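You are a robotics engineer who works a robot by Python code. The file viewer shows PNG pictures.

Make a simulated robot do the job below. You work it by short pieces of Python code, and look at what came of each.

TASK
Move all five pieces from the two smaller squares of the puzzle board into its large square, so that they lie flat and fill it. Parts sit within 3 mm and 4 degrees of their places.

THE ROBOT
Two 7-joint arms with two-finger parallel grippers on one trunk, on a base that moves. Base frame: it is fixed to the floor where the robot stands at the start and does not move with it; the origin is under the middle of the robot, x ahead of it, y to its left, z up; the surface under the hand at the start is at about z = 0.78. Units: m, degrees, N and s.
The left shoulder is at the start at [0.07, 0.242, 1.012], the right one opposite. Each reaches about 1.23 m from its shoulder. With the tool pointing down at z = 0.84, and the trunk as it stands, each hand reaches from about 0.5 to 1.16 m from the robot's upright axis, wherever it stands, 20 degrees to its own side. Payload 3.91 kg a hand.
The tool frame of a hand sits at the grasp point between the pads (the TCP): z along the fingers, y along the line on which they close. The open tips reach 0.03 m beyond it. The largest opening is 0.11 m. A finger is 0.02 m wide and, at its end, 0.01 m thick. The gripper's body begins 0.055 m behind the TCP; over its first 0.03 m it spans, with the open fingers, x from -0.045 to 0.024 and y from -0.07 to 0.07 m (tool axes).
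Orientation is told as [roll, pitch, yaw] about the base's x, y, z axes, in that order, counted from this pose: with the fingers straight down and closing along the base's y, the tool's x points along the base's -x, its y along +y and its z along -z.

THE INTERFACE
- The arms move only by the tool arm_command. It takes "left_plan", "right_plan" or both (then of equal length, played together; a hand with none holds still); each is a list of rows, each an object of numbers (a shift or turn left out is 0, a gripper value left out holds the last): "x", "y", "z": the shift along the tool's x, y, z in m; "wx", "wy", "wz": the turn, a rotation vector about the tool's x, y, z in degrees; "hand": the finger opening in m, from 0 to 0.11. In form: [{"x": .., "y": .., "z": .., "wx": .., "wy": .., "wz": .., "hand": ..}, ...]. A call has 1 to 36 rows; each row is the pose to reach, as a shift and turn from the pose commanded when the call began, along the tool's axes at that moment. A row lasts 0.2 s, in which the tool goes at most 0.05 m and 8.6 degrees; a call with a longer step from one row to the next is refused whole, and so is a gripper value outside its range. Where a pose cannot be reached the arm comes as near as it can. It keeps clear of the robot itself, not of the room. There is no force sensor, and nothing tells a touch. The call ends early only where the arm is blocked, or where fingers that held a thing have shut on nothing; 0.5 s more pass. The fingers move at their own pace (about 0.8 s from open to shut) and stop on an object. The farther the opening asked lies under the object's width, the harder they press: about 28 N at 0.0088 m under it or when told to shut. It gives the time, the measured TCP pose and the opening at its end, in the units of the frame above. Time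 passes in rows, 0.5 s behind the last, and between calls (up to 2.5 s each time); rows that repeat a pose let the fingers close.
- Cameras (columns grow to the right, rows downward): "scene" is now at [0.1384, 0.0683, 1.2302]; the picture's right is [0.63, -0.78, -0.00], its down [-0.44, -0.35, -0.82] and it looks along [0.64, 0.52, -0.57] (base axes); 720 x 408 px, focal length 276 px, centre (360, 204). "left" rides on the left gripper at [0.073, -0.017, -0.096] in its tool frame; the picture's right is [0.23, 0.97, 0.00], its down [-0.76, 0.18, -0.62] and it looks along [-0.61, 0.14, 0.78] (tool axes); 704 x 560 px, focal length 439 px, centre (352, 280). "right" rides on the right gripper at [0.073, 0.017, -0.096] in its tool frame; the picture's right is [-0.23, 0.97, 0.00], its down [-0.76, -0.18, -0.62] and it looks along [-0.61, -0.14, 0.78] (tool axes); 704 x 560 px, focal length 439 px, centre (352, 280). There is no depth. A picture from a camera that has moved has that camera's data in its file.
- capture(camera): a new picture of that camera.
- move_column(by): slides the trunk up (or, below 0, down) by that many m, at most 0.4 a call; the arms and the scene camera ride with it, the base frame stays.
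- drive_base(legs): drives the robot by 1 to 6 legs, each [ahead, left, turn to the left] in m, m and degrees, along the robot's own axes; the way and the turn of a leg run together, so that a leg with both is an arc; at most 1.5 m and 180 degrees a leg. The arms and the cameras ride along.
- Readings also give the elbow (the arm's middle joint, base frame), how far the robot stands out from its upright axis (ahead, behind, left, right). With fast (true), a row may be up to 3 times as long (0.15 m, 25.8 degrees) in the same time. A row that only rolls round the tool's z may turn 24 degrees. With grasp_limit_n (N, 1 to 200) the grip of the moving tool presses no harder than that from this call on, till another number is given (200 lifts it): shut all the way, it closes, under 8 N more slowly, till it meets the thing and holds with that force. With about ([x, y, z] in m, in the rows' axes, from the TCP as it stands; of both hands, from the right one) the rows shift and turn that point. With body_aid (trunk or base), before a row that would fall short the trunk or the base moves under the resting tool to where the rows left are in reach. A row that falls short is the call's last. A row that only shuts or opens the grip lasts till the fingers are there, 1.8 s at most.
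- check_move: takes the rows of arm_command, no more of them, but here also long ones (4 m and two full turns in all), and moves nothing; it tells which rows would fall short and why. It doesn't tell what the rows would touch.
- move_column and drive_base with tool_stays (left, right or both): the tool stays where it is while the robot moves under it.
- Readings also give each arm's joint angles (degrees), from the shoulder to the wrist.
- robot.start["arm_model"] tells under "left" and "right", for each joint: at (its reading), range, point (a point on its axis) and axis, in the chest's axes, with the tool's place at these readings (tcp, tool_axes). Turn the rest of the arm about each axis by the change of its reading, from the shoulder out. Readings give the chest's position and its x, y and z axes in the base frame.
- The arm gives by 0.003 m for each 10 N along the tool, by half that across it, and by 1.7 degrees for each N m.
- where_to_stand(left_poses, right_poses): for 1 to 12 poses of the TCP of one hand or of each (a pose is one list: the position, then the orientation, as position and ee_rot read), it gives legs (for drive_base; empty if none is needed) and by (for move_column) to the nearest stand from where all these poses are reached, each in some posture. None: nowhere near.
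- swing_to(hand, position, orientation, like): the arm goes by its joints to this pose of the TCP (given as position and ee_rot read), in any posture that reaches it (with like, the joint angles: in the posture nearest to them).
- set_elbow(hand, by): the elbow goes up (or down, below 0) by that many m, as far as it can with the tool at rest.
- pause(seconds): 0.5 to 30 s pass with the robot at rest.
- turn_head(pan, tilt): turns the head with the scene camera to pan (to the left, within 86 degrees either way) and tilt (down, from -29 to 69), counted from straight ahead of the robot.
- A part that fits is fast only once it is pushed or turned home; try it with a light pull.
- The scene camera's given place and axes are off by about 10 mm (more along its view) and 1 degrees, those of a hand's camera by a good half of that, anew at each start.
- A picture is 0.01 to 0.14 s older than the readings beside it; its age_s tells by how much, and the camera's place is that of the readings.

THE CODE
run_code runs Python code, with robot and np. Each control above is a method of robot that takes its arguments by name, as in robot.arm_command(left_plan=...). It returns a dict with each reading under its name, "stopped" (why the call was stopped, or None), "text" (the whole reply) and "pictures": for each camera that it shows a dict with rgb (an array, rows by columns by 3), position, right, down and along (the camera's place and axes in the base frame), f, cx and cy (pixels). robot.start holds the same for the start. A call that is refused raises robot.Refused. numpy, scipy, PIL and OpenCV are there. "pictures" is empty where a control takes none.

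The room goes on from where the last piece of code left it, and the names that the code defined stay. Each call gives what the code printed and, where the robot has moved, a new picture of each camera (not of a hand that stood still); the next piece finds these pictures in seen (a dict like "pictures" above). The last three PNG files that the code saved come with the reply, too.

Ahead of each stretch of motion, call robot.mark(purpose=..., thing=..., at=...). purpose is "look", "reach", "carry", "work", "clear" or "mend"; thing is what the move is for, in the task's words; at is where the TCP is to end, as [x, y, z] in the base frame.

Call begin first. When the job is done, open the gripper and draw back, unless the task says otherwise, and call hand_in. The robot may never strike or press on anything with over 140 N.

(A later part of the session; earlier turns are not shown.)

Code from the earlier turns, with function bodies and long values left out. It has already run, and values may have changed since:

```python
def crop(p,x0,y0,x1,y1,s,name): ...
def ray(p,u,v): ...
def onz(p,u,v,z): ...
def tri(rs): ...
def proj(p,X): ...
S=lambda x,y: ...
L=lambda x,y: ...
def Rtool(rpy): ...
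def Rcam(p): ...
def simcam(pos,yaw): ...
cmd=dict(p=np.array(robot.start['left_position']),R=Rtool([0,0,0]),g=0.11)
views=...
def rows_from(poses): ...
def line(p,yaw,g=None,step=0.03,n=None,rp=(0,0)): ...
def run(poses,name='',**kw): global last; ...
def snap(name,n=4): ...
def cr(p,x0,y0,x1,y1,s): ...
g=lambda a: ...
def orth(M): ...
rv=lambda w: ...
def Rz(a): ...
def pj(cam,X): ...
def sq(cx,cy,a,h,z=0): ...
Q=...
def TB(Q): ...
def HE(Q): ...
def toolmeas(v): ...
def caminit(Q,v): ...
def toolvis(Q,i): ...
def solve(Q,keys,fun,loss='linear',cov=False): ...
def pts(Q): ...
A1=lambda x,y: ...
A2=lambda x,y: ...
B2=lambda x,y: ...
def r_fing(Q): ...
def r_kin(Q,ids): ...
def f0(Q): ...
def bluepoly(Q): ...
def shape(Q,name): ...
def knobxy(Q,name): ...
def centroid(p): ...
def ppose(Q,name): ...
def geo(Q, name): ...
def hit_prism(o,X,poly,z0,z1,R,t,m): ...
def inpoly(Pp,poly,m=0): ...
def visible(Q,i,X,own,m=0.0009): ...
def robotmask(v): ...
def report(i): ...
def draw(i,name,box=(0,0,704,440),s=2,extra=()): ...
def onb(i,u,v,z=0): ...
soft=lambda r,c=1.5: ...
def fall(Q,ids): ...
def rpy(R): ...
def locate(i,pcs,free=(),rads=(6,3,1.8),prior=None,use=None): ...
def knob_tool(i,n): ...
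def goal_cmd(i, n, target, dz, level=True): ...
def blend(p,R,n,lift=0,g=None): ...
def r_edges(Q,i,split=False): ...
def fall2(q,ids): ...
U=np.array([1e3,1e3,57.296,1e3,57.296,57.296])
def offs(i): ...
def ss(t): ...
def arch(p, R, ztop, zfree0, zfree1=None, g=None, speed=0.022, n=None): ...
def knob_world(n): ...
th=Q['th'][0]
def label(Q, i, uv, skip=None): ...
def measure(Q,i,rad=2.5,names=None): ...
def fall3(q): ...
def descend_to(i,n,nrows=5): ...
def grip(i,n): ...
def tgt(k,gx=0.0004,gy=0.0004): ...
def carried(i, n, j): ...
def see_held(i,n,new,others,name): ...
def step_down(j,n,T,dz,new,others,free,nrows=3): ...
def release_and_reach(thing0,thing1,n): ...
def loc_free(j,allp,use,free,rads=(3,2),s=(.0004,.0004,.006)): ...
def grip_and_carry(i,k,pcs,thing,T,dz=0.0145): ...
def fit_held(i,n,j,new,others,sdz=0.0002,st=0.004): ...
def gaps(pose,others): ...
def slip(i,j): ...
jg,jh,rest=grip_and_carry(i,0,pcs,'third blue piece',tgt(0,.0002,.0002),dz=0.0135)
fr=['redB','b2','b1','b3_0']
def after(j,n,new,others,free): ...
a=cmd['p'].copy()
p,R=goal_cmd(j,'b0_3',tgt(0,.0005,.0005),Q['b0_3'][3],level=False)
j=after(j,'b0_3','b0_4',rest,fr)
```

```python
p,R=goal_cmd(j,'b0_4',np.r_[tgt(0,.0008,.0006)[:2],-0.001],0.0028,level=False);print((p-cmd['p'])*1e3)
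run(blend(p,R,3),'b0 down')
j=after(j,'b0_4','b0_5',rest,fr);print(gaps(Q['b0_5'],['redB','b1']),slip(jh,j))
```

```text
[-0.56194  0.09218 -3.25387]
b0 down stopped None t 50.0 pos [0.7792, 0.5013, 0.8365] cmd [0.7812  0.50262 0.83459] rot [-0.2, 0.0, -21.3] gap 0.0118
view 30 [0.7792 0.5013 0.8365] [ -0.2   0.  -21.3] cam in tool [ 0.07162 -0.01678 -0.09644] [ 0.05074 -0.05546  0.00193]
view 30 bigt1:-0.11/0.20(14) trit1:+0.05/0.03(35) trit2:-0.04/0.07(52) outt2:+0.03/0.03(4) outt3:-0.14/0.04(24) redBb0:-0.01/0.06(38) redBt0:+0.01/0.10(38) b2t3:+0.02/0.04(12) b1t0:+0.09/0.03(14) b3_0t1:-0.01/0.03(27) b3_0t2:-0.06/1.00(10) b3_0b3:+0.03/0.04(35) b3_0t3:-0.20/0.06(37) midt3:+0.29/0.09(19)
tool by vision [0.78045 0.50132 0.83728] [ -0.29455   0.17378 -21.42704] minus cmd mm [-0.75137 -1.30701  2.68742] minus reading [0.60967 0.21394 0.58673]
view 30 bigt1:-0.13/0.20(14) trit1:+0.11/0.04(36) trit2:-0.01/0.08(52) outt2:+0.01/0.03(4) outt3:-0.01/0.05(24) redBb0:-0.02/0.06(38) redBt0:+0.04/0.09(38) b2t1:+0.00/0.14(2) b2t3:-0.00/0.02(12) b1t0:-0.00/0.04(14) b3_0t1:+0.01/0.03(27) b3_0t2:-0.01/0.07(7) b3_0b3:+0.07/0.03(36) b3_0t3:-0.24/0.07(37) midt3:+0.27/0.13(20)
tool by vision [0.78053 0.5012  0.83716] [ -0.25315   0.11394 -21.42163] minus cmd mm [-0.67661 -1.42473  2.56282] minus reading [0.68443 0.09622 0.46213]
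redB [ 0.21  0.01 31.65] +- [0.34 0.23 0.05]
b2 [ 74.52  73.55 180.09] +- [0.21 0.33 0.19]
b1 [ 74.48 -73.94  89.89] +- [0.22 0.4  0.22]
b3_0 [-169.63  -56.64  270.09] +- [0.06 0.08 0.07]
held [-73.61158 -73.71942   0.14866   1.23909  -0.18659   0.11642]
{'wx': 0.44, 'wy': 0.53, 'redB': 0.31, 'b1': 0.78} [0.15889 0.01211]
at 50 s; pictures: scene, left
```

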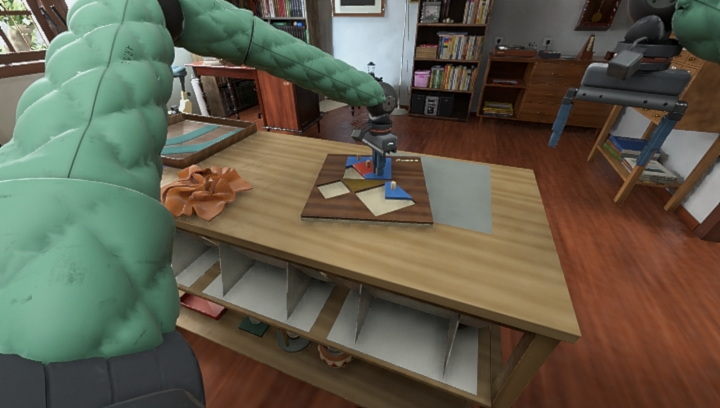

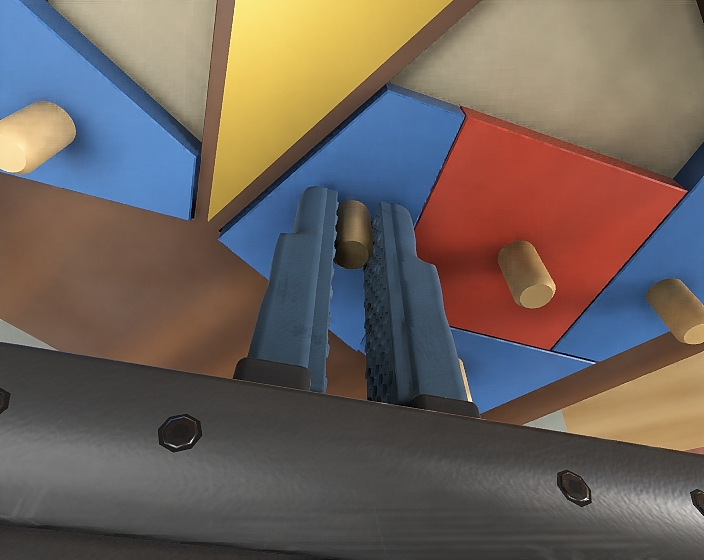

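```python
p,R=goal_cmd(j,'b0_5',np.r_[tgt(0,.0006,.0000)[:2],Q['b0_5'][2]],0.0,level=False)
run([(p,R,None)],'seat');Q['b0']=tgt(0,.0006,.0002)
OFF=np.array([-0.0008,-0.001,0.003])
i=release_and_reach('third blue piece','fourth blue piece','b3_0')
pcs=['redB','b2','b1','b0','b3_0']
locate(i,pcs,use=pcs+['mid'],rads=(7,4));loc_free(i,pcs,pcs+['mid'],['b0','b3_0','redB']);print(knob_tool(i,'b3_0')*1e3);draw(i,'a.png')
```

```text
seat stopped None t 50.3 pos [0.7794, 0.5018, 0.8373] cmd [0.78146 0.50216 0.83335] rot [-0.2, 0.1, -21.3] gap 0.0118
release stopped None t 50.9 pos [0.7792, 0.5019, 0.836] cmd [0.78146 0.50216 0.83335] rot [0.1, 0.1, -21.4] gap 0.0338
at b3_0 stopped None t 53.0 pos [0.7358, 0.417, 0.8362] cmd [0.74036 0.41954 0.8333 ] rot [0.1, 0.1, -21.4] gap 0.0338
view 31 [0.7358 0.417  0.8362] [  0.1   0.1 -21.4] cam in tool [ 0.07087 -0.01648 -0.09551] [ 0.01297 -0.23446 -0.04417]
view 31 bigt1:+0.16/0.03(6) trit1:+0.01/0.07(43) trit2:-0.08/0.03(39) outt2:-0.07/0.11(20) b1t0:+0.72/0.02(4) b1t2:-0.70/0.23(5) b0b2:+1.11/0.02(3) b0t2:+1.05/0.03(6) b0t3:+0.04/0.37(30) b3_0b0:-3.44/0.06(14) b3_0t0:-1.26/0.98(36) b3_0t1:-0.20/0.06(14) b3_0b3:-0.13/0.04(34) b3_0t3:-0.08/0.05(30) midb1:+0.13/0.19(32) midt1:+0.15/0.34(32) midb2:-0.31/0.05(11) midt2:-0.60/0.04(11) midb3:+0.17/0.05(40) midt3:-0.17/0.07(41)
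tool by vision [0.73715 0.4172  0.83626] [  0.11695  -0.07153 -21.47771] minus cmd mm [-3.2071  -2.34469  2.96594] minus reading [0.22971 0.394   0.27911]
view 31 bigt1:+0.11/0.03(6) trit1:+0.05/0.07(43) trit2:-0.04/0.02(38) outt2:-0.04/0.05(20) b1t0:+0.21/0.02(3) b1t2:-0.39/0.20(4) b0b2:+0.07/0.02(3) b0t2:-0.08/0.02(6) b0t3:-0.01/0.04(30) b3_0b0:-0.04/0.09(36) b3_0t0:+0.29/0.50(13) b3_0t1:-0.21/0.04(15) b3_0b3:-0.04/0.03(34) b3_0t3:-0.01/0.05(30) midb1:+0.03/0.13(32) midt1:-0.02/0.32(32) midb2:+0.13/0.03(11) midt2:-0.13/0.05(11) midb3:+0.13/0.05(40) midt3:-0.20/0.08(41)
tool by vision [0.73741 0.41714 0.83619] [  0.09019   0.03443 -21.43066] minus cmd mm [-2.94603 -2.40024  2.8932 ] minus reading [0.49078 0.33845 0.20637]
b0 [-73.62 -73.78   0.05] +- [0.14 0.13 0.17]
b3_0 [-169.64  -56.83  270.13] +- [0.04 0.05 0.05]
redB [ 0.21  0.01 31.65] +- [0.4  0.4  0.34]
[-1.63933  1.94927 34.39514]
at 53 s; pictures: scene, left, a.png
```

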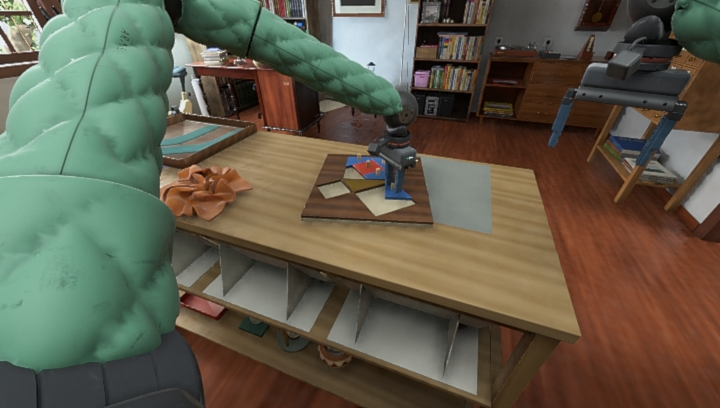

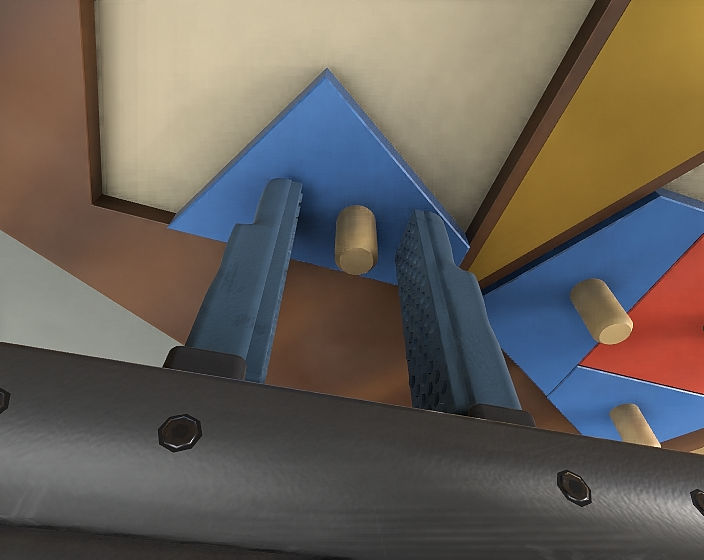

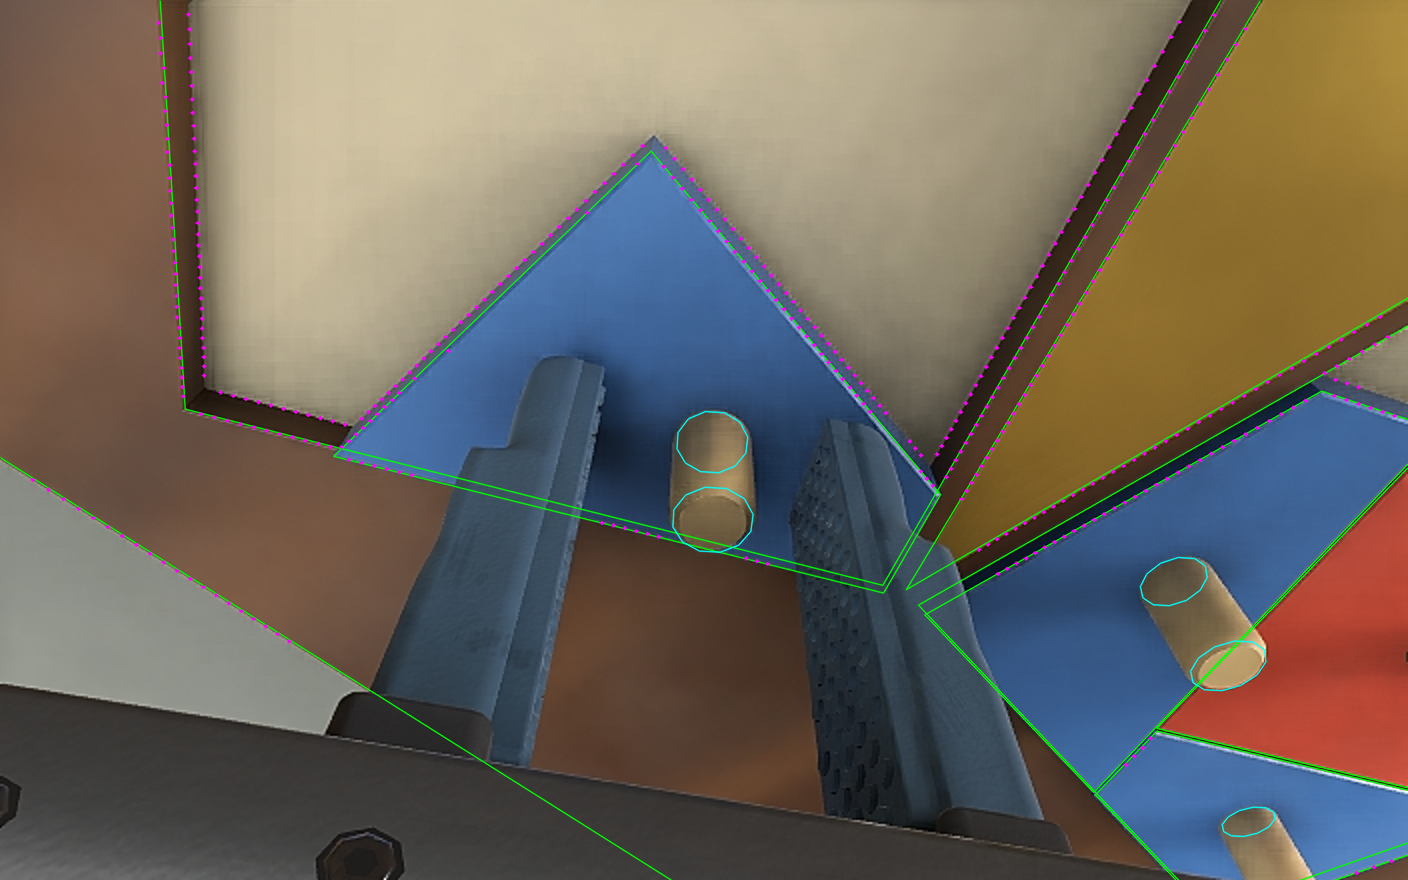

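```python
jg,jh,rest=grip_and_carry(i,3,pcs,'fourth blue piece',tgt(3,.0004,.0004),dz=0.0135)
fr=['redB','b2','b1','b0']
loc_free(jh,rest+['b3_1'],rest+['mid'],fr);print('rigid',carried(jg,'b3_g',jh)*U)
fit_held(jg,'b3_g',jh,'b3_1',rest);draw(jh,'a.png');print(slip(jg,jh),gaps(Q['b3_1'],['redB','b2','b0']),gaps(tgt(3,.0004,.0004),['redB','b2','b0']))
```

```text
knob in tool [-1.63933  1.94927 34.39514]
grip stopped None t 54.4 pos [0.7393, 0.4185, 0.8367] cmd [0.7426  0.42076 0.8333 ] rot [-0.2, 0.1, -21.4] gap 0.0118
view 32 [0.7393 0.4185 0.8367] [ -0.2   0.1 -21.4] cam in tool [ 0.07018 -0.01682 -0.09562] [ 0.02211 -0.05986 -0.12251]
view 32 trit2:-0.00/0.26(17) outt2:-0.04/0.37(32) b1t3:+0.07/0.07(4) b0t0:+0.15/0.44(20) b0t2:+0.00/0.10(3) b3_gb0:+0.01/0.13(35) b3_gt0:-1.28/1.09(17) b3_gb3:-0.05/0.05(38) b3_gt3:+0.24/0.05(38) midb1:+0.01/0.70(17) midb2:-0.08/0.15(10) midt2:-0.59/0.14(10) midb3:+0.10/0.33(17) midt3:+1.39/0.02(3)
tool by vision [0.7404  0.41648 0.83393] [ -0.33138  -0.05198 -20.85284] minus cmd mm [-2.19587 -4.27285  0.6338 ] minus reading [-0.21168 -1.58571 -2.54925]
b3_g [-171.21  -58.1   270.47] +- [0.05 0.06 0.05]
[ 1.42101 -0.04883 32.13377]
over place stopped None t 57.3 pos [0.7491, 0.5831, 0.8474] cmd [0.75108 0.58415 0.84537] rot [0.1, 0.1, -22.1] gap 0.0118
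view 33 [0.7491 0.5831 0.8474] [  0.1   0.1 -22.1] cam in tool [ 0.07218 -0.01731 -0.0949 ] [ 0.00637 -0.25025 -0.21274]
view 33 bigt1:-0.98/0.27(11) smallt2:+1.56/0.01(3) trit0:-0.80/0.03(12) trit1:+0.12/0.16(47) trit2:-0.12/0.05(60) outt0:+1.52/0.06(12) outt3:-0.05/0.06(29) b2t0:+0.30/0.14(20) b2t3:-0.33/0.02(8) b0t0:+0.35/0.05(15) midb2:+0.01/0.03(3) midt2:-0.17/0.04(5) midt3:+0.35/0.31(32)
tool by vision [0.75012 0.58209 0.84701] [  0.08841   0.02212 -22.04459] minus cmd mm [-0.9673  -2.06577  1.63691] minus reading [ 0.64486 -0.7193   0.11533]
view 33 bigt1:-1.04/0.26(9) trit0:-0.00/0.04(13) trit1:+0.18/0.09(47) trit2:-0.04/0.03(59) outt3:+0.00/0.05(28) b2t0:+0.03/0.04(20) b2t3:-0.01/0.01(8) b0t0:+0.01/0.02(15) midb2:+0.13/0.03(3) midt2:-0.03/0.04(5) midt3:+0.31/0.33(32)
tool by vision [0.74998 0.58238 0.84719] [  0.02799   0.04652 -22.02157] minus cmd mm [-1.10438 -1.77262  1.82444] minus reading [ 0.50778 -0.42615  0.30286]
redB [ 0.21  0.01 31.65] +- [0.4  0.4  0.34]
b2 [ 74.41  73.91 179.97] +- [0.11 0.13 0.17]
b1 [ 74.48 -73.94  89.89] +- [0.4  0.4  0.34]
b0 [-73.62 -74.    -0.03] +- [0.4  0.12 0.23]
rigid [-71.08081  76.0385  269.30003  13.53087   0.28599  -0.23885]
view 33 bigt1:-1.01/0.08(8) trit0:-0.02/0.04(13) trit2:-0.06/0.03(59) outt3:-0.01/0.08(30) b2t0:+0.05/0.04(20) b2t3:+0.00/0.01(8) b0t0:+0.06/0.02(15) b3_1b0:-0.03/0.05(34) b3_1t0:+0.12/0.11(37) b3_1b3:-0.01/0.18(39) b3_1t3:-0.02/0.07(39) midb2:+0.22/0.02(3) midt2:+0.07/0.05(5) midt3:+0.06/0.05(29)
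tool by vision [0.75002 0.5824  0.84731] [  0.00017   0.11744 -22.02552] minus cmd mm [-1.06215 -1.75431  1.94239] minus reading [ 0.55001 -0.40784  0.42081]
b3_1 [-71.16  76.06 269.38  13.53   0.35  -0.38] +- [0.04 0.06 0.04 0.2  0.16 0.15]
knob in tool [ 1.50808 -0.08411 32.25885]
[0.50935 0.05077] {'wx': 2.29, 'wy': -1.81, 'redB': 0.49, 'b2': -1.9, 'b0': 1.52} {'wx': 0.4, 'wy': 0.4, 'redB': 0.54, 'b2': 1.11, 'b0': 0.85}
at 57 s; pictures: scene, left, a.png
```

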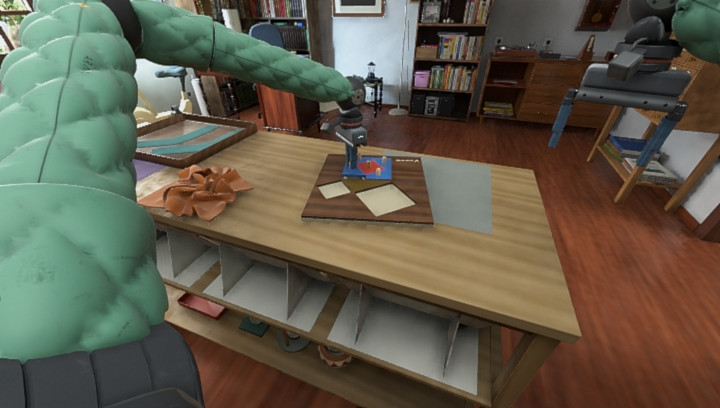

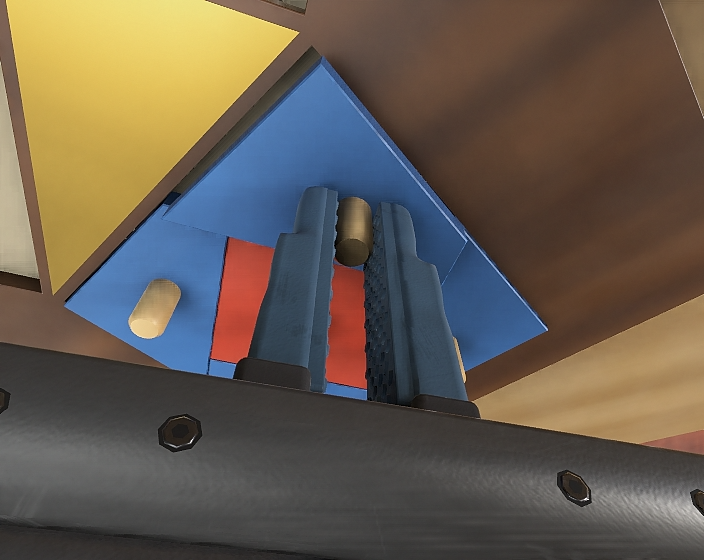

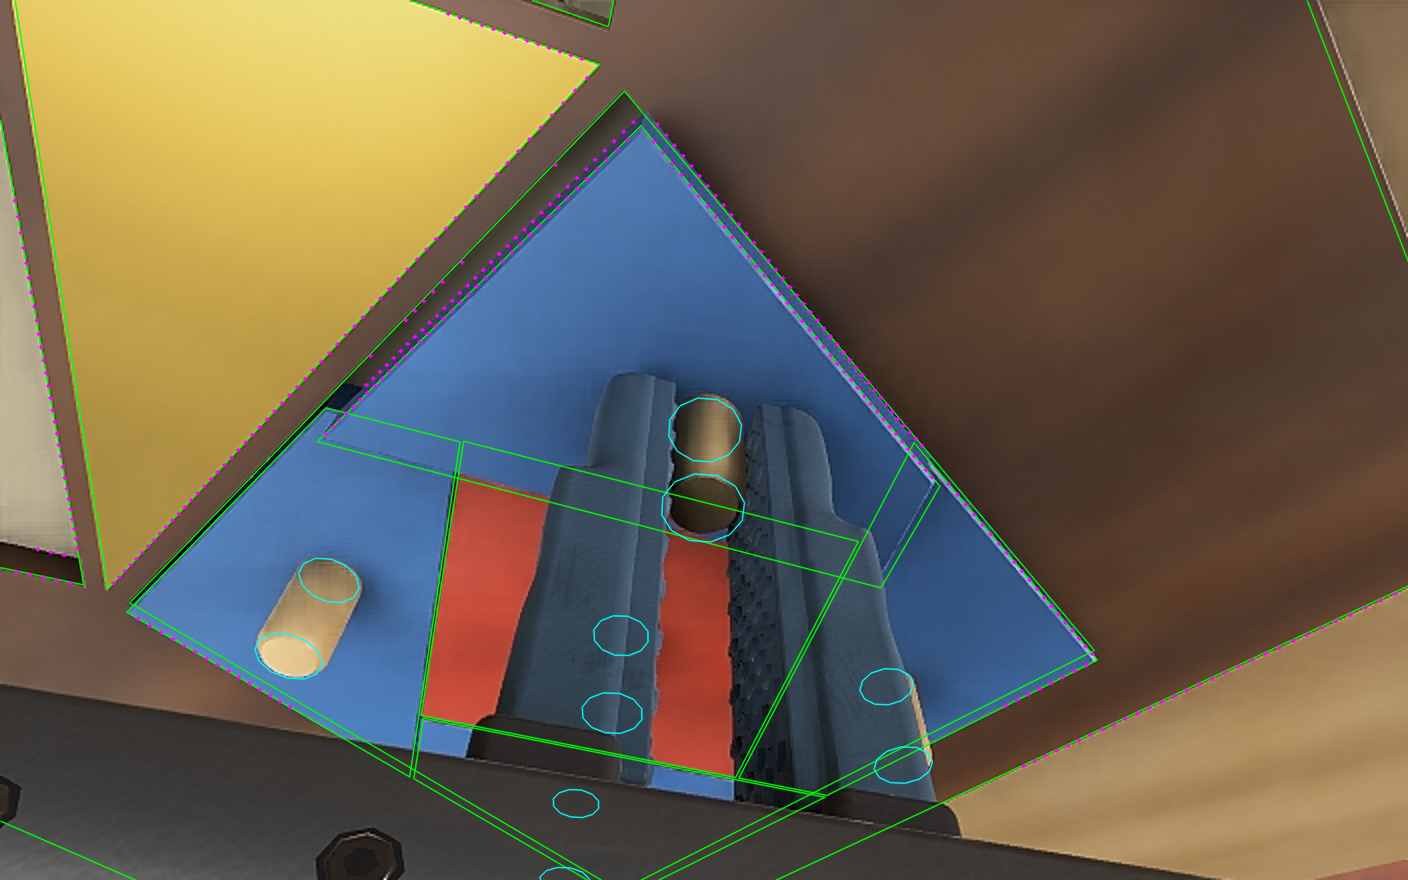

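```python
Q['c32']=caminit(Q,views[32]);Q['b3_g']=Q['b3_0'].copy();pg=rest+['b3_g']
locate(32,pg,use=['mid'],rads=(10,5,2));loc_free(32,pg,pg+['mid'],['b3_g'],rads=(3,2),s=(.001,.001,.01));print(knob_tool(32,'b3_g')*1e3);draw(32,'a.png')
Q['b3_1']=carried(32,'b3_g',33)
loc_free(33,rest+['b3_1'],rest+['mid'],fr,rads=(2,));print('rigid',carried(jg,'b3_g',jh)*U)
fit_held(jg,'b3_g',jh,'b3_1',rest);draw(jh,'b.png');print(slip(jg,jh),gaps(Q['b3_1'],['redB','b2','b0']))
```

```text
view 32 bigt1:+0.10/0.04(6) trit1:+0.05/0.04(53) trit2:+0.01/0.03(48) outt2:-0.03/0.08(33) midb1:+0.04/0.12(30) midt1:-0.03/0.29(30) midb2:+0.07/0.04(11) midt2:-0.17/0.02(11) midb3:+0.15/0.02(39) midt3:-0.20/0.04(39)
tool by vision [0.74097 0.41874 0.83609] [ -0.16103   0.10456 -21.36506] minus cmd mm [-1.63416 -2.01333  2.79313] minus reading [ 0.35003  0.6738  -0.38992]
view 32 bigt1:+0.01/0.02(6) trit1:+0.12/0.11(53) trit2:+0.06/0.03(46) outt2:+0.13/0.09(32) b1t0:+0.31/0.04(4) b1t2:+0.63/0.10(7) b1t3:+1.11/0.03(6) b0t0:-0.33/0.09(19) b0b2:+0.36/0.03(3) b0t2:+0.31/0.03(6) b0t3:+0.06/0.04(37) b3_gb0:-0.07/0.17(32) b3_gt0:+0.31/0.92(7) b3_gt1:-0.23/0.03(16) b3_gt2:-0.04/0.09(5) b3_gb3:-0.06/0.03(38) b3_gt3:+0.04/0.04(38) midb1:+0.06/0.15(30) midt1:-0.05/0.30(30) midb2:+0.17/0.04(11) midt2:-0.10/0.04(11) midb3:+0.10/0.07(39) midt3:-0.21/0.10(39)
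tool by vision [0.74109 0.41872 0.83602] [ -0.2136    0.0982  -21.43831] minus cmd mm [-1.5108  -2.03582  2.7233 ] minus reading [ 0.47339  0.65132 -0.45975]
b3_g [-168.94  -56.44  269.85] +- [0.04 0.04 0.04]
[ 0.99624 -0.09151 34.22969]
view 33 bigt1:-1.07/0.26(9) smallt2:+0.63/0.02(3) trit0:+0.02/0.04(13) trit1:+0.19/0.09(47) trit2:-0.03/0.03(59) outt3:-0.01/0.05(30) b2t0:+0.01/0.04(21) b2t3:+0.00/0.01(8) b0t0:-0.00/0.01(15) midb2:+0.17/0.03(3) midt2:-0.01/0.04(5) midt3:+0.29/0.33(33)
tool by vision [0.74998 0.58239 0.8472 ] [  0.02475   0.04862 -22.01958] minus cmd mm [-1.10766 -1.76287  1.83183] minus reading [ 0.5045  -0.4164   0.31025]
redB [ 0.21  0.01 31.65] +- [0.4  0.4  0.34]
b2 [ 74.4   73.94 179.98] +- [0.11 0.13 0.16]
b1 [ 74.48 -73.94  89.89] +- [0.4  0.4  0.34]
b0 [-73.62 -74.    -0.03] +- [0.4  0.12 0.23]
rigid [-70.86333  75.66549 269.27038  11.44164   0.09479  -0.22377]
view 33 bigt1:-1.01/0.08(8) trit0:-0.01/0.04(13) trit2:-0.06/0.03(59) outt3:-0.02/0.07(30) b2t0:+0.01/0.04(21) b2t3:+0.01/0.01(8) b0t0:+0.05/0.02(15) b3_1b0:-0.02/0.05(35) b3_1t0:+0.06/0.09(37) b3_1t1:-0.02/0.20(15) b3_1t2:-0.04/0.04(5) b3_1b3:+0.01/0.10(37) b3_1t3:-0.10/0.05(38) midb2:+0.24/0.02(3) midt2:+0.08/0.04(5) midt3:+0.06/0.05(29)
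tool by vision [0.75002 0.58241 0.84731] [ -0.00176   0.11394 -22.02324] minus cmd mm [-1.06745 -1.74843  1.94285] minus reading [ 0.54472 -0.40196  0.42127]
b3_1 [-70.92  75.68 269.36  11.4    0.31  -0.37] +- [0.04 0.05 0.04 0.1  0.12 0.12]
knob in tool [ 1.0455  -0.12027 34.37916]
[0.50935 0.05077] {'wx': 2.51, 'wy': -1.43, 'redB': 0.02, 'b2': -1.89, 'b0': 1.09}
at 57 s; pictures: a.png, b.png
```

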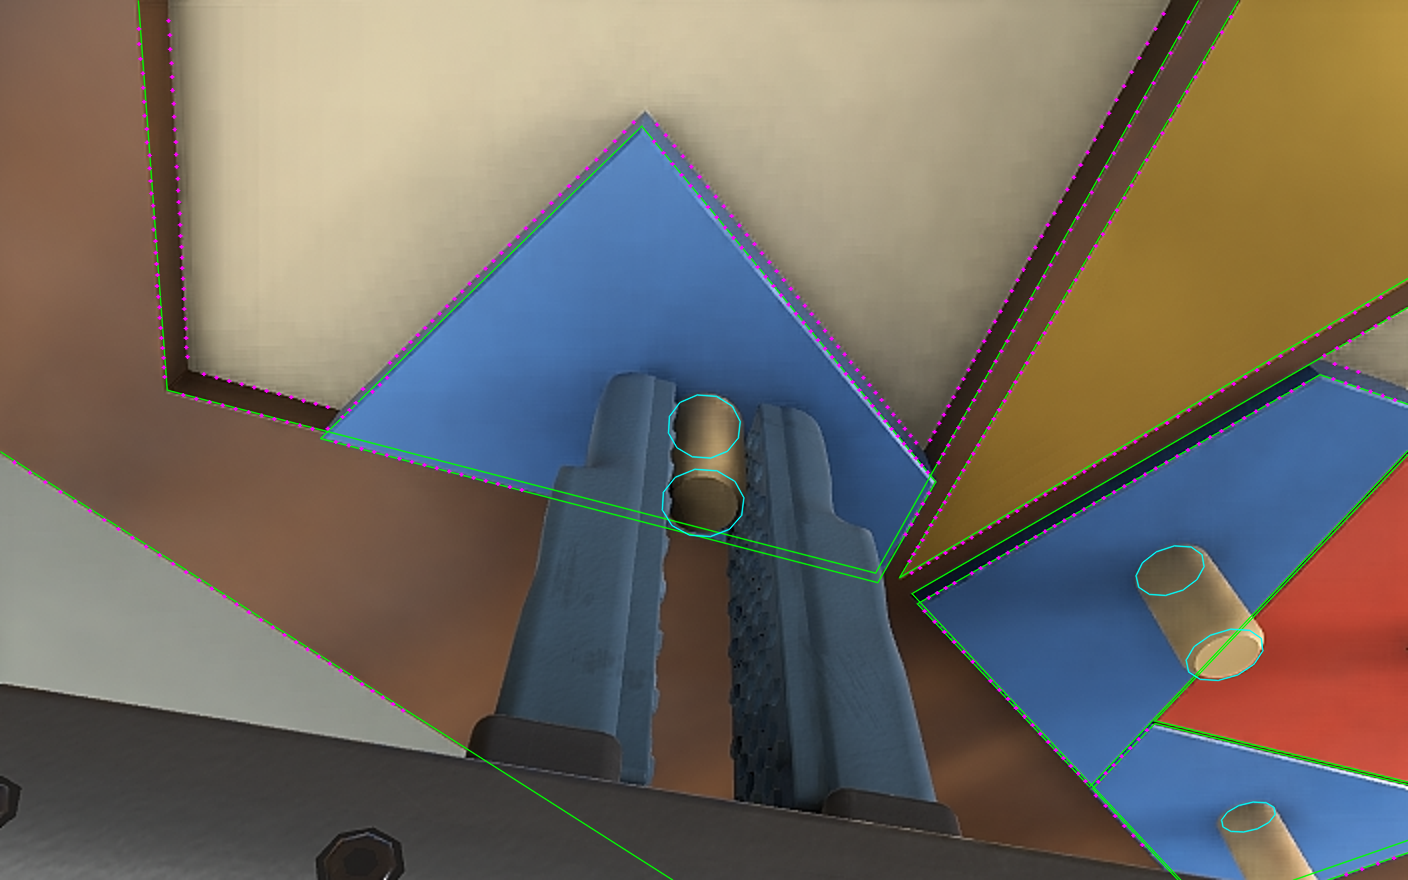

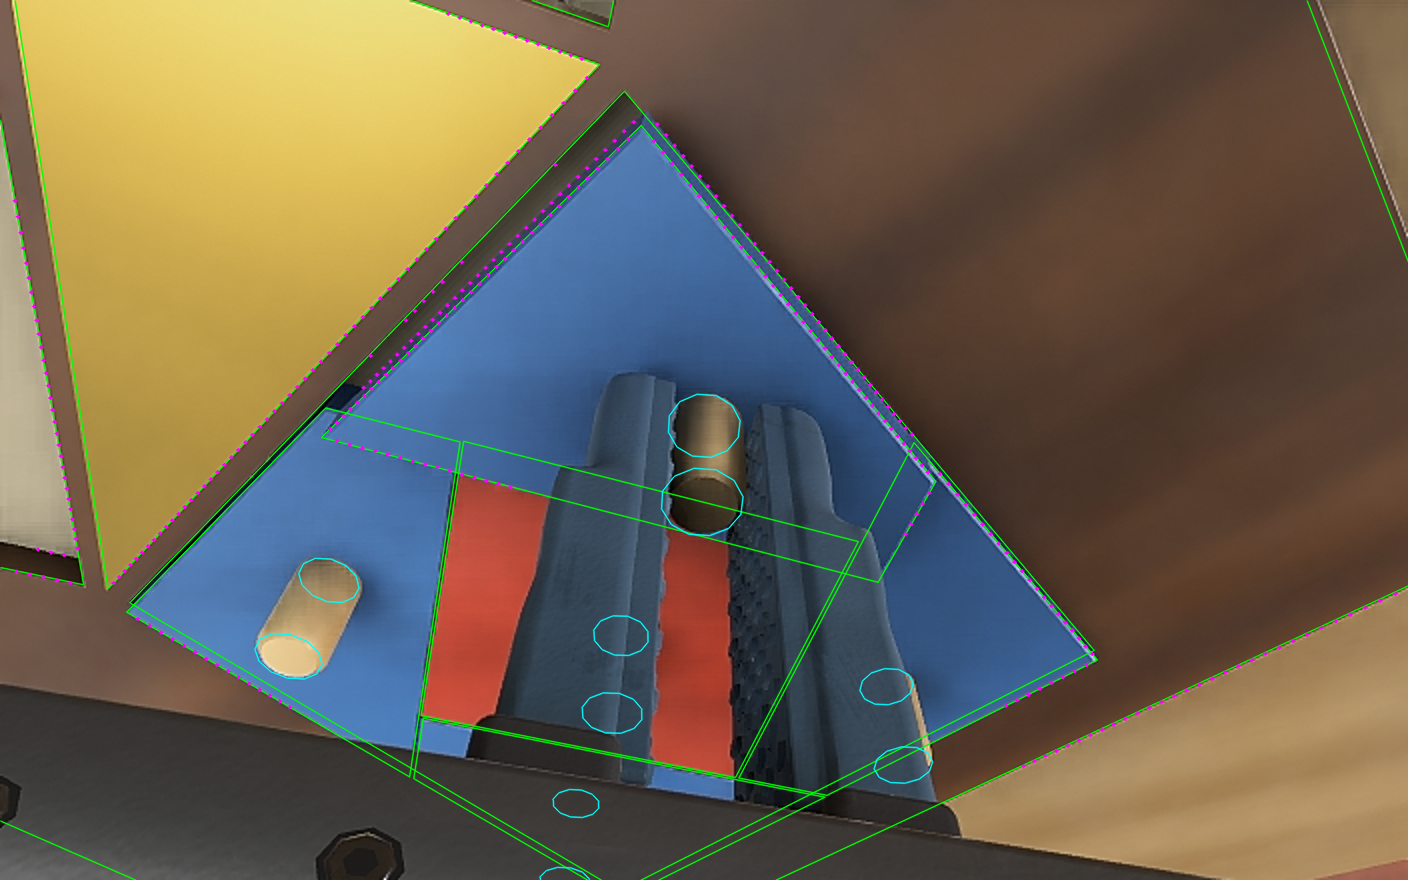

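```python
def after(j,n,new,others,free):
    v=snap(new);j2=len(views)-1;k='c%d'%j2;Q[k]=caminit(Q,v);Q[new]=carried(j,n,j2);v['pcs']=others+[new]
    for rad in(9,4):
        measure(Q,j2,rad,names=['tri','out']);v['obs']=[o for o in v['obs'] if not(o[0]=='out' and o[2]==0)]
        solve(Q,[k],lambda q:np.r_[soft(r_edges(q,j2)/0.15)*0.4,r_kin(q,[j2])])
    Q[new]=carried(j,n,j2);locate(j2,others+[new],use=others+['mid'],rads=(3,2));Q[new]=carried(j,n,j2)
    loc_free(j2,others+[new],others+['mid'],free,rads=(1.5,),s=(.0002,.0002,.003));Q[new]=carried(j,n,j2);print('held',Q[new]*U);return j2
Q['b3_1']=(Q['b3_1']+carried(jg,'b3_g',jh))/2
p,R=goal_cmd(jh,'b3_1',tgt(3,.0005,.0004),0.0092,level=False);a=cmd['p'].copy();print((p-a)*1e3)
run([(np.r_[a[:2]+u*(p-a)[:2],a[2]+s*(p[2]-a[2])],R,None) for u,s in((0.6,0),(1,0.3),(1,1))],'b3 mouth')
j=after(jh,'b3_1','b3_2',rest,fr);print(gaps(Q['b3_2'],['redB','b2','b0']),slip(jh,j));draw(j,'a.png')
```

```text
[-1.41816 -2.68297 -2.27477]
b3 mouth stopped None t 58.1 pos [0.7477, 0.5801, 0.8465] cmd [0.74966 0.58147 0.84309] rot [0.2, -0.1, -21.4] gap 0.0118
view 34 [0.7477 0.5801 0.8465] [  0.2  -0.1 -21.4] cam in tool [ 0.07039 -0.01722 -0.09608] [ 0.16871 -0.01253 -0.19912]
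view 34 smallb2:+0.35/0.05(3) smallt2:+0.63/0.02(5) trit0:+0.04/0.05(15) trit1:+0.22/0.06(48) trit2:+0.01/0.06(60) outt3:-0.06/0.04(29) b2t0:+0.10/0.03(23) b2t3:+0.11/0.04(9) b0t0:+0.00/0.02(14) b0t3:+0.26/0.13(22) midb2:+0.18/0.04(4) midt2:+0.04/0.03(6) midt3:+0.26/0.30(42)
tool by vision [0.74826 0.57975 0.84594] [ -0.02261   0.04773 -21.3092 ] minus cmd mm [-1.40531 -1.72073  2.84602] minus reading [-0.54713  0.25462 -0.55488]
view 34 smallb2:+0.32/0.05(3) trit0:+0.05/0.05(15) trit1:+0.19/0.04(47) trit2:+0.01/0.05(60) outt3:-0.02/0.06(29) b2t0:+0.01/0.04(23) b2t3:+0.02/0.04(9) b0t0:-0.00/0.02(14) b0t3:-0.00/0.13(22) midb2:+0.13/0.04(4) midt2:-0.01/0.03(6) midt3:+0.25/0.05(39)
tool by vision [0.74827 0.57974 0.84598] [ -0.01291   0.07728 -21.3043 ] minus cmd mm [-1.3988  -1.73074  2.88259] minus reading [-0.54062  0.24461 -0.51831]
redB [ 0.21  0.01 31.65] +- [0.2  0.2  0.17]
b2 [ 74.49  73.98 179.97] +- [0.1  0.1  0.11]
b1 [ 74.48 -73.94  89.89] +- [0.2  0.2  0.17]
b0 [-73.69 -73.97  -0.  ] +- [0.09 0.09 0.11]
held [-74.11868  73.89107 270.03431  10.13899   0.18907  -0.27568]
{'wx': 0.13, 'wy': 0.31, 'redB': 0.71, 'b2': 1.38, 'b0': 0.93} [-0.0145  -0.02071]
at 58 s; pictures: scene, a.png
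```

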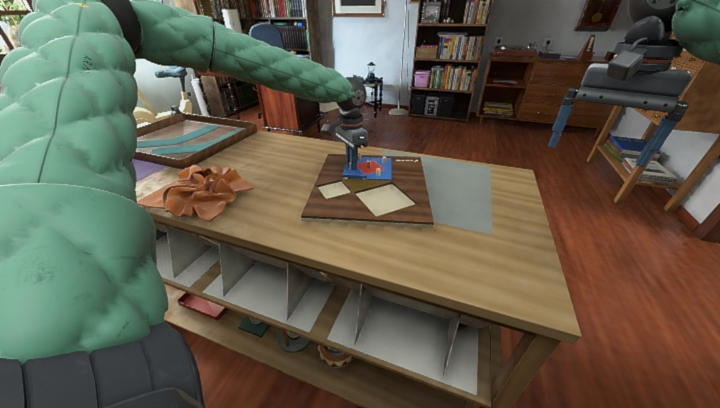

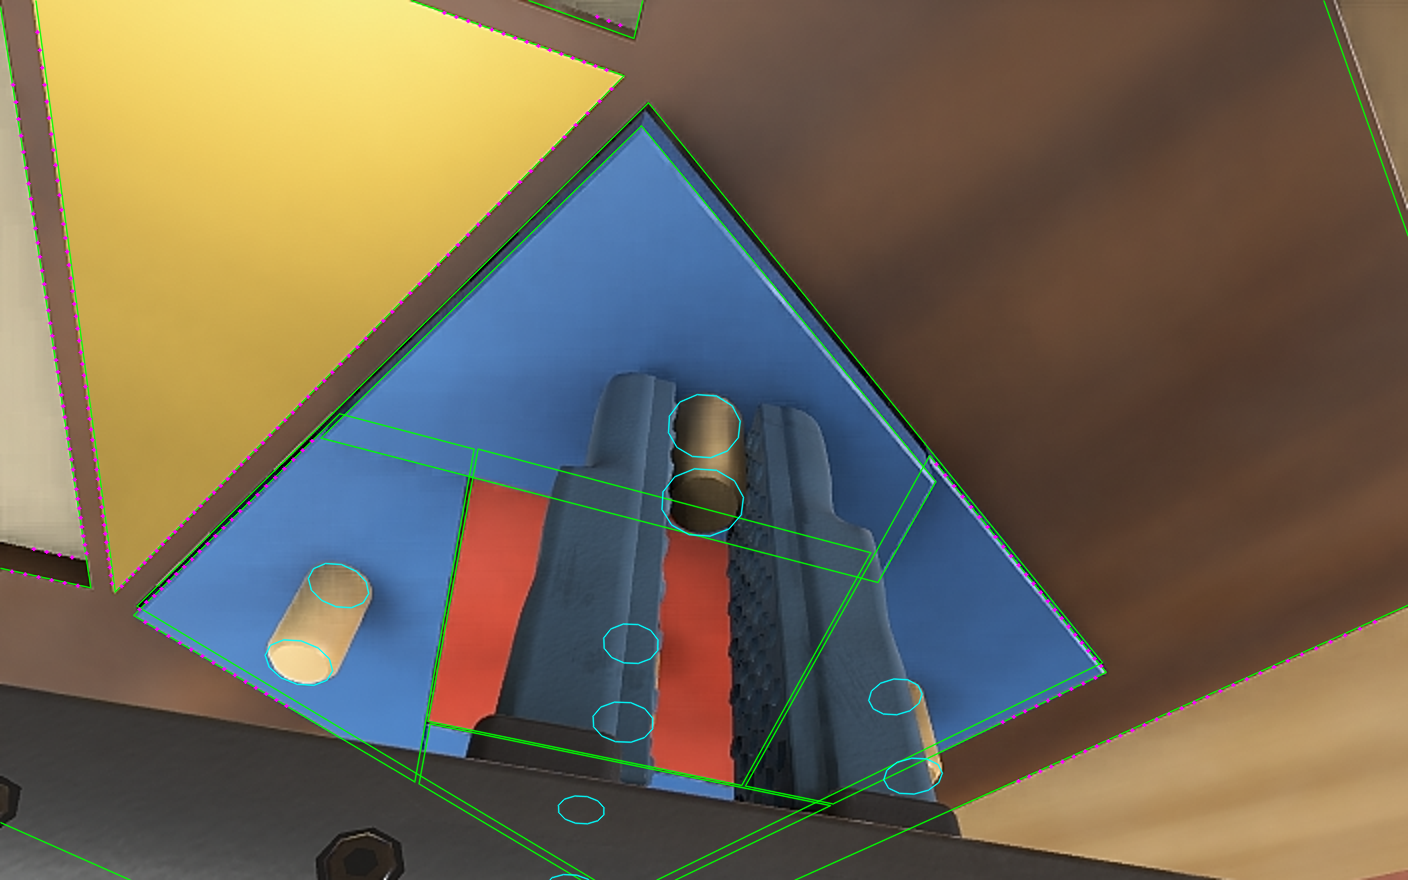

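```python
p,R=goal_cmd(j,'b3_2',np.r_[tgt(3,.00085,.00045)[:2],Q['b3_2'][2]],0.0045,level=False)
run(blend(p,R,3),'b3 in')
j=after(j,'b3_2','b3_3',rest,fr);print(gaps(Q['b3_3'],['redB','b2','b0']),slip(jh,j))
if Q['b3_3'][3]<0.0055 and np.abs(slip(jh,j)).max()<1:
    p,R=goal_cmd(j,'b3_3',np.r_[tgt(3,.0005,.00045)[:2],Q['b3_3'][2]],0.0,level=False);assert np.linalg.norm((p-cmd['p'])[:2])<0.002
    run(blend(p,R,2),'b3 home')
    j=after(j,'b3_3','b3_4',rest,fr);print(gaps(Q['b3_4'],['redB','b2','b0']),slip(jh,j))
draw(j,'a.png')
```

```text
b3 in stopped None t 59.0 pos [0.7486, 0.5802, 0.8392] cmd [0.7502  0.58123 0.83745] rot [0.2, 0.0, -21.4] gap 0.0118
view 35 [0.7486 0.5802 0.8392] [  0.2   0.  -21.4] cam in tool [ 0.07118 -0.01617 -0.09736] [ 0.20757 -0.14796 -0.23383]
view 35 smallb2:+0.38/0.06(3) smallt2:+0.58/0.05(5) trit0:+0.08/0.04(15) trit1:+0.13/0.08(44) trit2:-0.01/0.05(62) outt3:-0.04/0.05(30) b2t0:-0.03/0.07(23) b2t3:+0.05/0.03(9) b0t0:+0.06/0.02(10) b0t3:-0.04/0.07(24) midt2:-0.02/0.04(3) midt3:+0.34/0.38(26)
tool by vision [0.74941 0.58023 0.83991] [ -0.02831   0.05119 -21.29201] minus cmd mm [-0.79116 -0.99479  2.45193] minus reading [-0.16369  0.0308   0.03578]
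view 35 smallb2:+0.40/0.06(3) trit0:+0.04/0.04(15) trit1:+0.13/0.07(43) trit2:-0.00/0.05(62) outt3:-0.01/0.05(30) b2t0:-0.01/0.07(23) b2t3:+0.02/0.03(9) b0t0:+0.01/0.02(10) b0t3:+0.00/0.07(24) midt2:+0.00/0.04(3) midt3:+0.32/0.04(23)
tool by vision [0.74942 0.58023 0.83992] [ -0.02579   0.0574  -21.28661] minus cmd mm [-0.78898 -1.00076  2.47019] minus reading [-0.16151  0.02484  0.05404]
redB [ 0.21  0.01 31.65] +- [0.2  0.2  0.17]
b2 [ 74.52  73.99 179.99] +- [0.1  0.1  0.11]
b1 [ 74.48 -73.94  89.89] +- [0.2  0.2  0.17]
b0 [-73.68 -74.    -0.02] +- [0.09 0.1  0.1 ]
held [-72.89206  73.63936 270.05204   4.08851   0.16548  -0.2766 ]
{'wx': 1.35, 'wy': 0.54, 'redB': -0.16, 'b2': 0.48, 'b0': 0.1} [-0.02034 -0.04749]
b3 home stopped None t 59.7 pos [0.7478, 0.5815, 0.8357] cmd [0.74939 0.58081 0.83337] rot [0.1, -0.1, -21.4] gap 0.0118
view 36 [0.7478 0.5815 0.8357] [  0.1  -0.1 -21.4] cam in tool [ 0.07056 -0.01831 -0.09666] [ 0.18812 -0.01233 -0.31815]
view 36 smallb2:+0.42/0.04(5) smallt2:+0.65/0.04(7) trit0:+0.07/0.04(17) trit1:+0.09/0.09(36) trit2:-0.06/0.07(62) outt3:-0.14/0.07(29) b2t0:+0.16/0.24(23) b2t3:+0.22/0.06(9) b0t0:+0.48/0.02(6) b0t3:-0.48/0.15(24) midb2:-0.10/0.05(2) midt2:-0.18/0.07(4) midt3:+0.40/0.41(20)
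tool by vision [0.74915 0.58002 0.83602] [ -0.00216   0.06928 -21.31973] minus cmd mm [-0.23601 -0.78997  2.64987] minus reading [ 0.52508 -0.42721  0.03903]
view 36 smallb2:+0.38/0.04(5) trit0:+0.08/0.05(17) trit1:+0.08/0.06(36) trit2:-0.00/0.05(62) outt3:-0.06/0.06(29) b2t0:-0.01/0.10(23) b2t3:+0.04/0.04(9) b0t0:+0.10/0.02(6) b0t3:-0.02/0.10(24) midb2:+0.02/0.05(2) midt2:-0.07/0.07(4) midt3:+0.40/0.05(17)
tool by vision [0.74913 0.58004 0.83607] [ -0.00096   0.07297 -21.29875] minus cmd mm [-0.25502 -0.76841  2.7028 ] minus reading [ 0.50607 -0.40565  0.09195]
redB [ 0.21  0.01 31.65] +- [0.2  0.2  0.17]
b2 [ 74.72  74.04 179.89] +- [0.1  0.1  0.11]
b1 [ 74.48 -73.94  89.89] +- [0.2  0.2  0.17]
b0 [-73.55 -74.26  -0.09] +- [0.09 0.11 0.1 ]
held [-73.20983  73.67569 270.03984   0.23336   0.19247  -0.28792]
{'wx': 1.04, 'wy': 0.52, 'redB': 0.05, 'b2': 0.96, 'b0': 0.65} [-0.1645   0.04009]
at 60 s; pictures: scene, left, a.png
```

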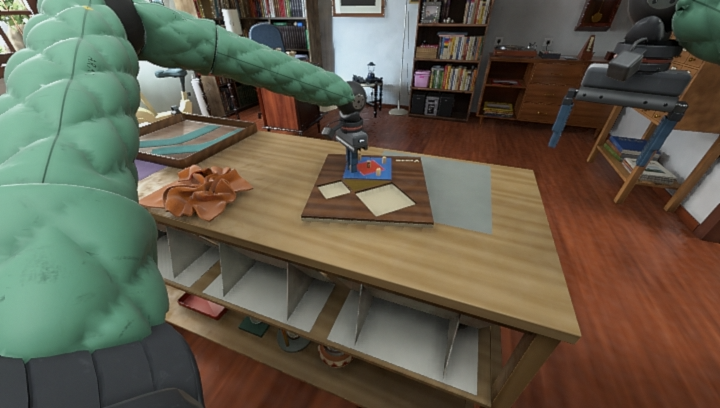

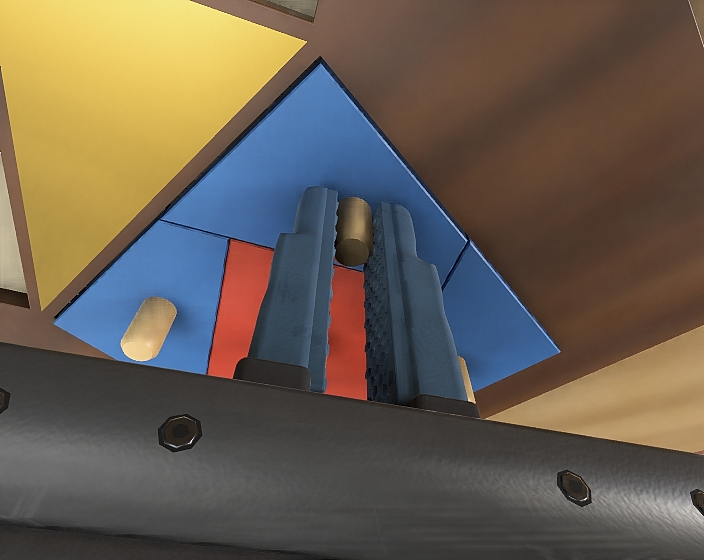

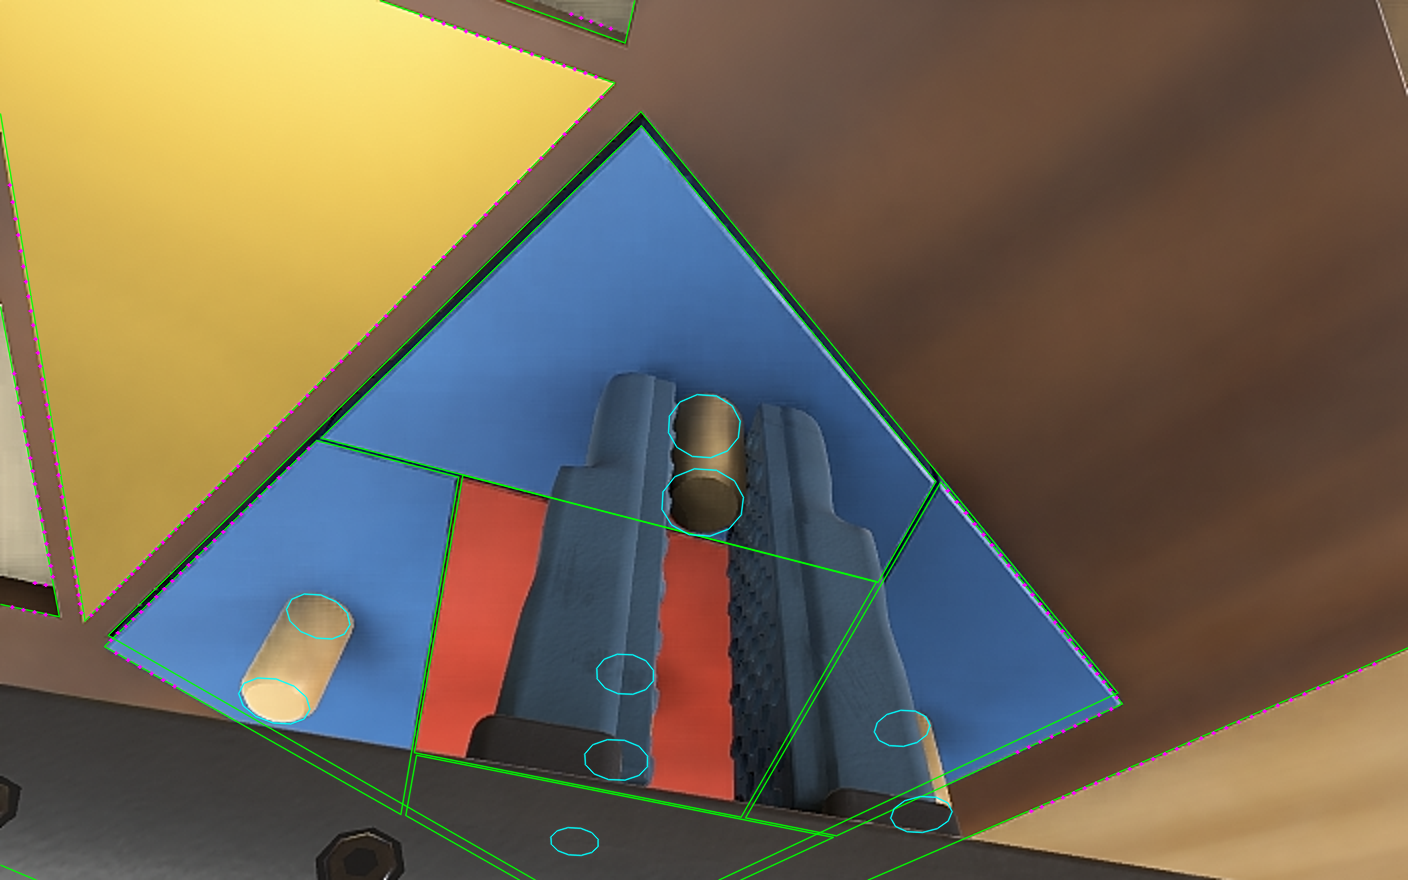

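```python
Q['b3']=Q['b3_4'][:3].copy()
robot.mark(purpose='clear',thing='fourth blue piece',at=[0.749,0.580,0.985])
a=cmd['p'].copy();up=blend(a+[0,0,0.15],cmd['R'],7)
run([(a,cmd['R'],0.034)]+[(p,R,0.11 if p[2]>0.885 else None) for p,R,_ in up],'clear')
v=snap('final');i=len(views)-1;fin=['redB','b0','b1','b2','b3']
locate(i,fin,use=['mid'],rads=(7,3,2));loc_free(i,fin,fin+['mid'],fin,rads=(2,))
draw(i,'a.png',box=(170,0,510,290),s=4);crop(v['pic'],170,0,510,290,4,'b.png')
crop(robot.capture(camera='scene')['pictures']['scene'],290,140,450,240,7,'c.png')
```

```text
clear stopped None t 62.1 pos [0.7473, 0.5809, 0.9858] cmd [0.74939 0.58081 0.98337] rot [-0.2, -0.2, -21.3] gap 0.1101
view 37 [0.7473 0.5809 0.9858] [ -0.2  -0.2 -21.3] cam in tool [ 0.07209 -0.01913 -0.09599] [ 0.01341 -0.20339 -0.17946]
view 37 trit1:+0.11/0.13(21) trit2:+0.02/0.03(31) outt0:+0.12/0.07(25) outt2:+0.18/0.27(31) outt3:-0.10/0.09(67) midb2:+0.07/0.08(19) midt2:-0.16/0.04(19) midt3:+0.08/0.15(22)
tool by vision [0.74812 0.57919 0.98508] [ -0.05894  -0.2567  -21.2869 ] minus cmd mm [-1.26746 -1.62448  1.71802] minus reading [ 0.75309 -0.55651 -0.73641]
view 37 trit1:+0.09/0.13(21) trit2:+0.02/0.03(31) outt0:+0.16/0.07(25) outt2:+0.18/0.26(31) outt3:-0.11/0.08(67) b0t0:-0.00/0.02(17) b1t0:-0.08/0.04(14) b1t2:-0.32/0.11(4) b1t3:+0.08/0.09(14) b2t1:+0.10/0.12(23) b2t3:+0.00/0.06(17) midb2:+0.08/0.07(19) midt2:-0.16/0.04(19) midt3:+0.09/0.15(22)
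tool by vision [0.74812 0.57923 0.98509] [ -0.06766  -0.25705 -21.28369] minus cmd mm [-1.27364 -1.57792  1.72471] minus reading [ 0.74691 -0.50995 -0.72972]
redB [ 0.21  0.01 31.65] +- [0.4  0.4  0.34]
b0 [-73.55 -74.25  -0.14] +- [0.4  0.14 0.18]
b1 [ 74.15 -74.56  89.98] +- [0.14 0.15 0.16]
b2 [ 74.42  73.62 179.77] +- [0.12 0.23 0.14]
b3 [-73.21  73.68 270.04] +- [0.4  0.4  0.34]
at 62 s; pictures: scene, left, a.png, b.png, c.png
```

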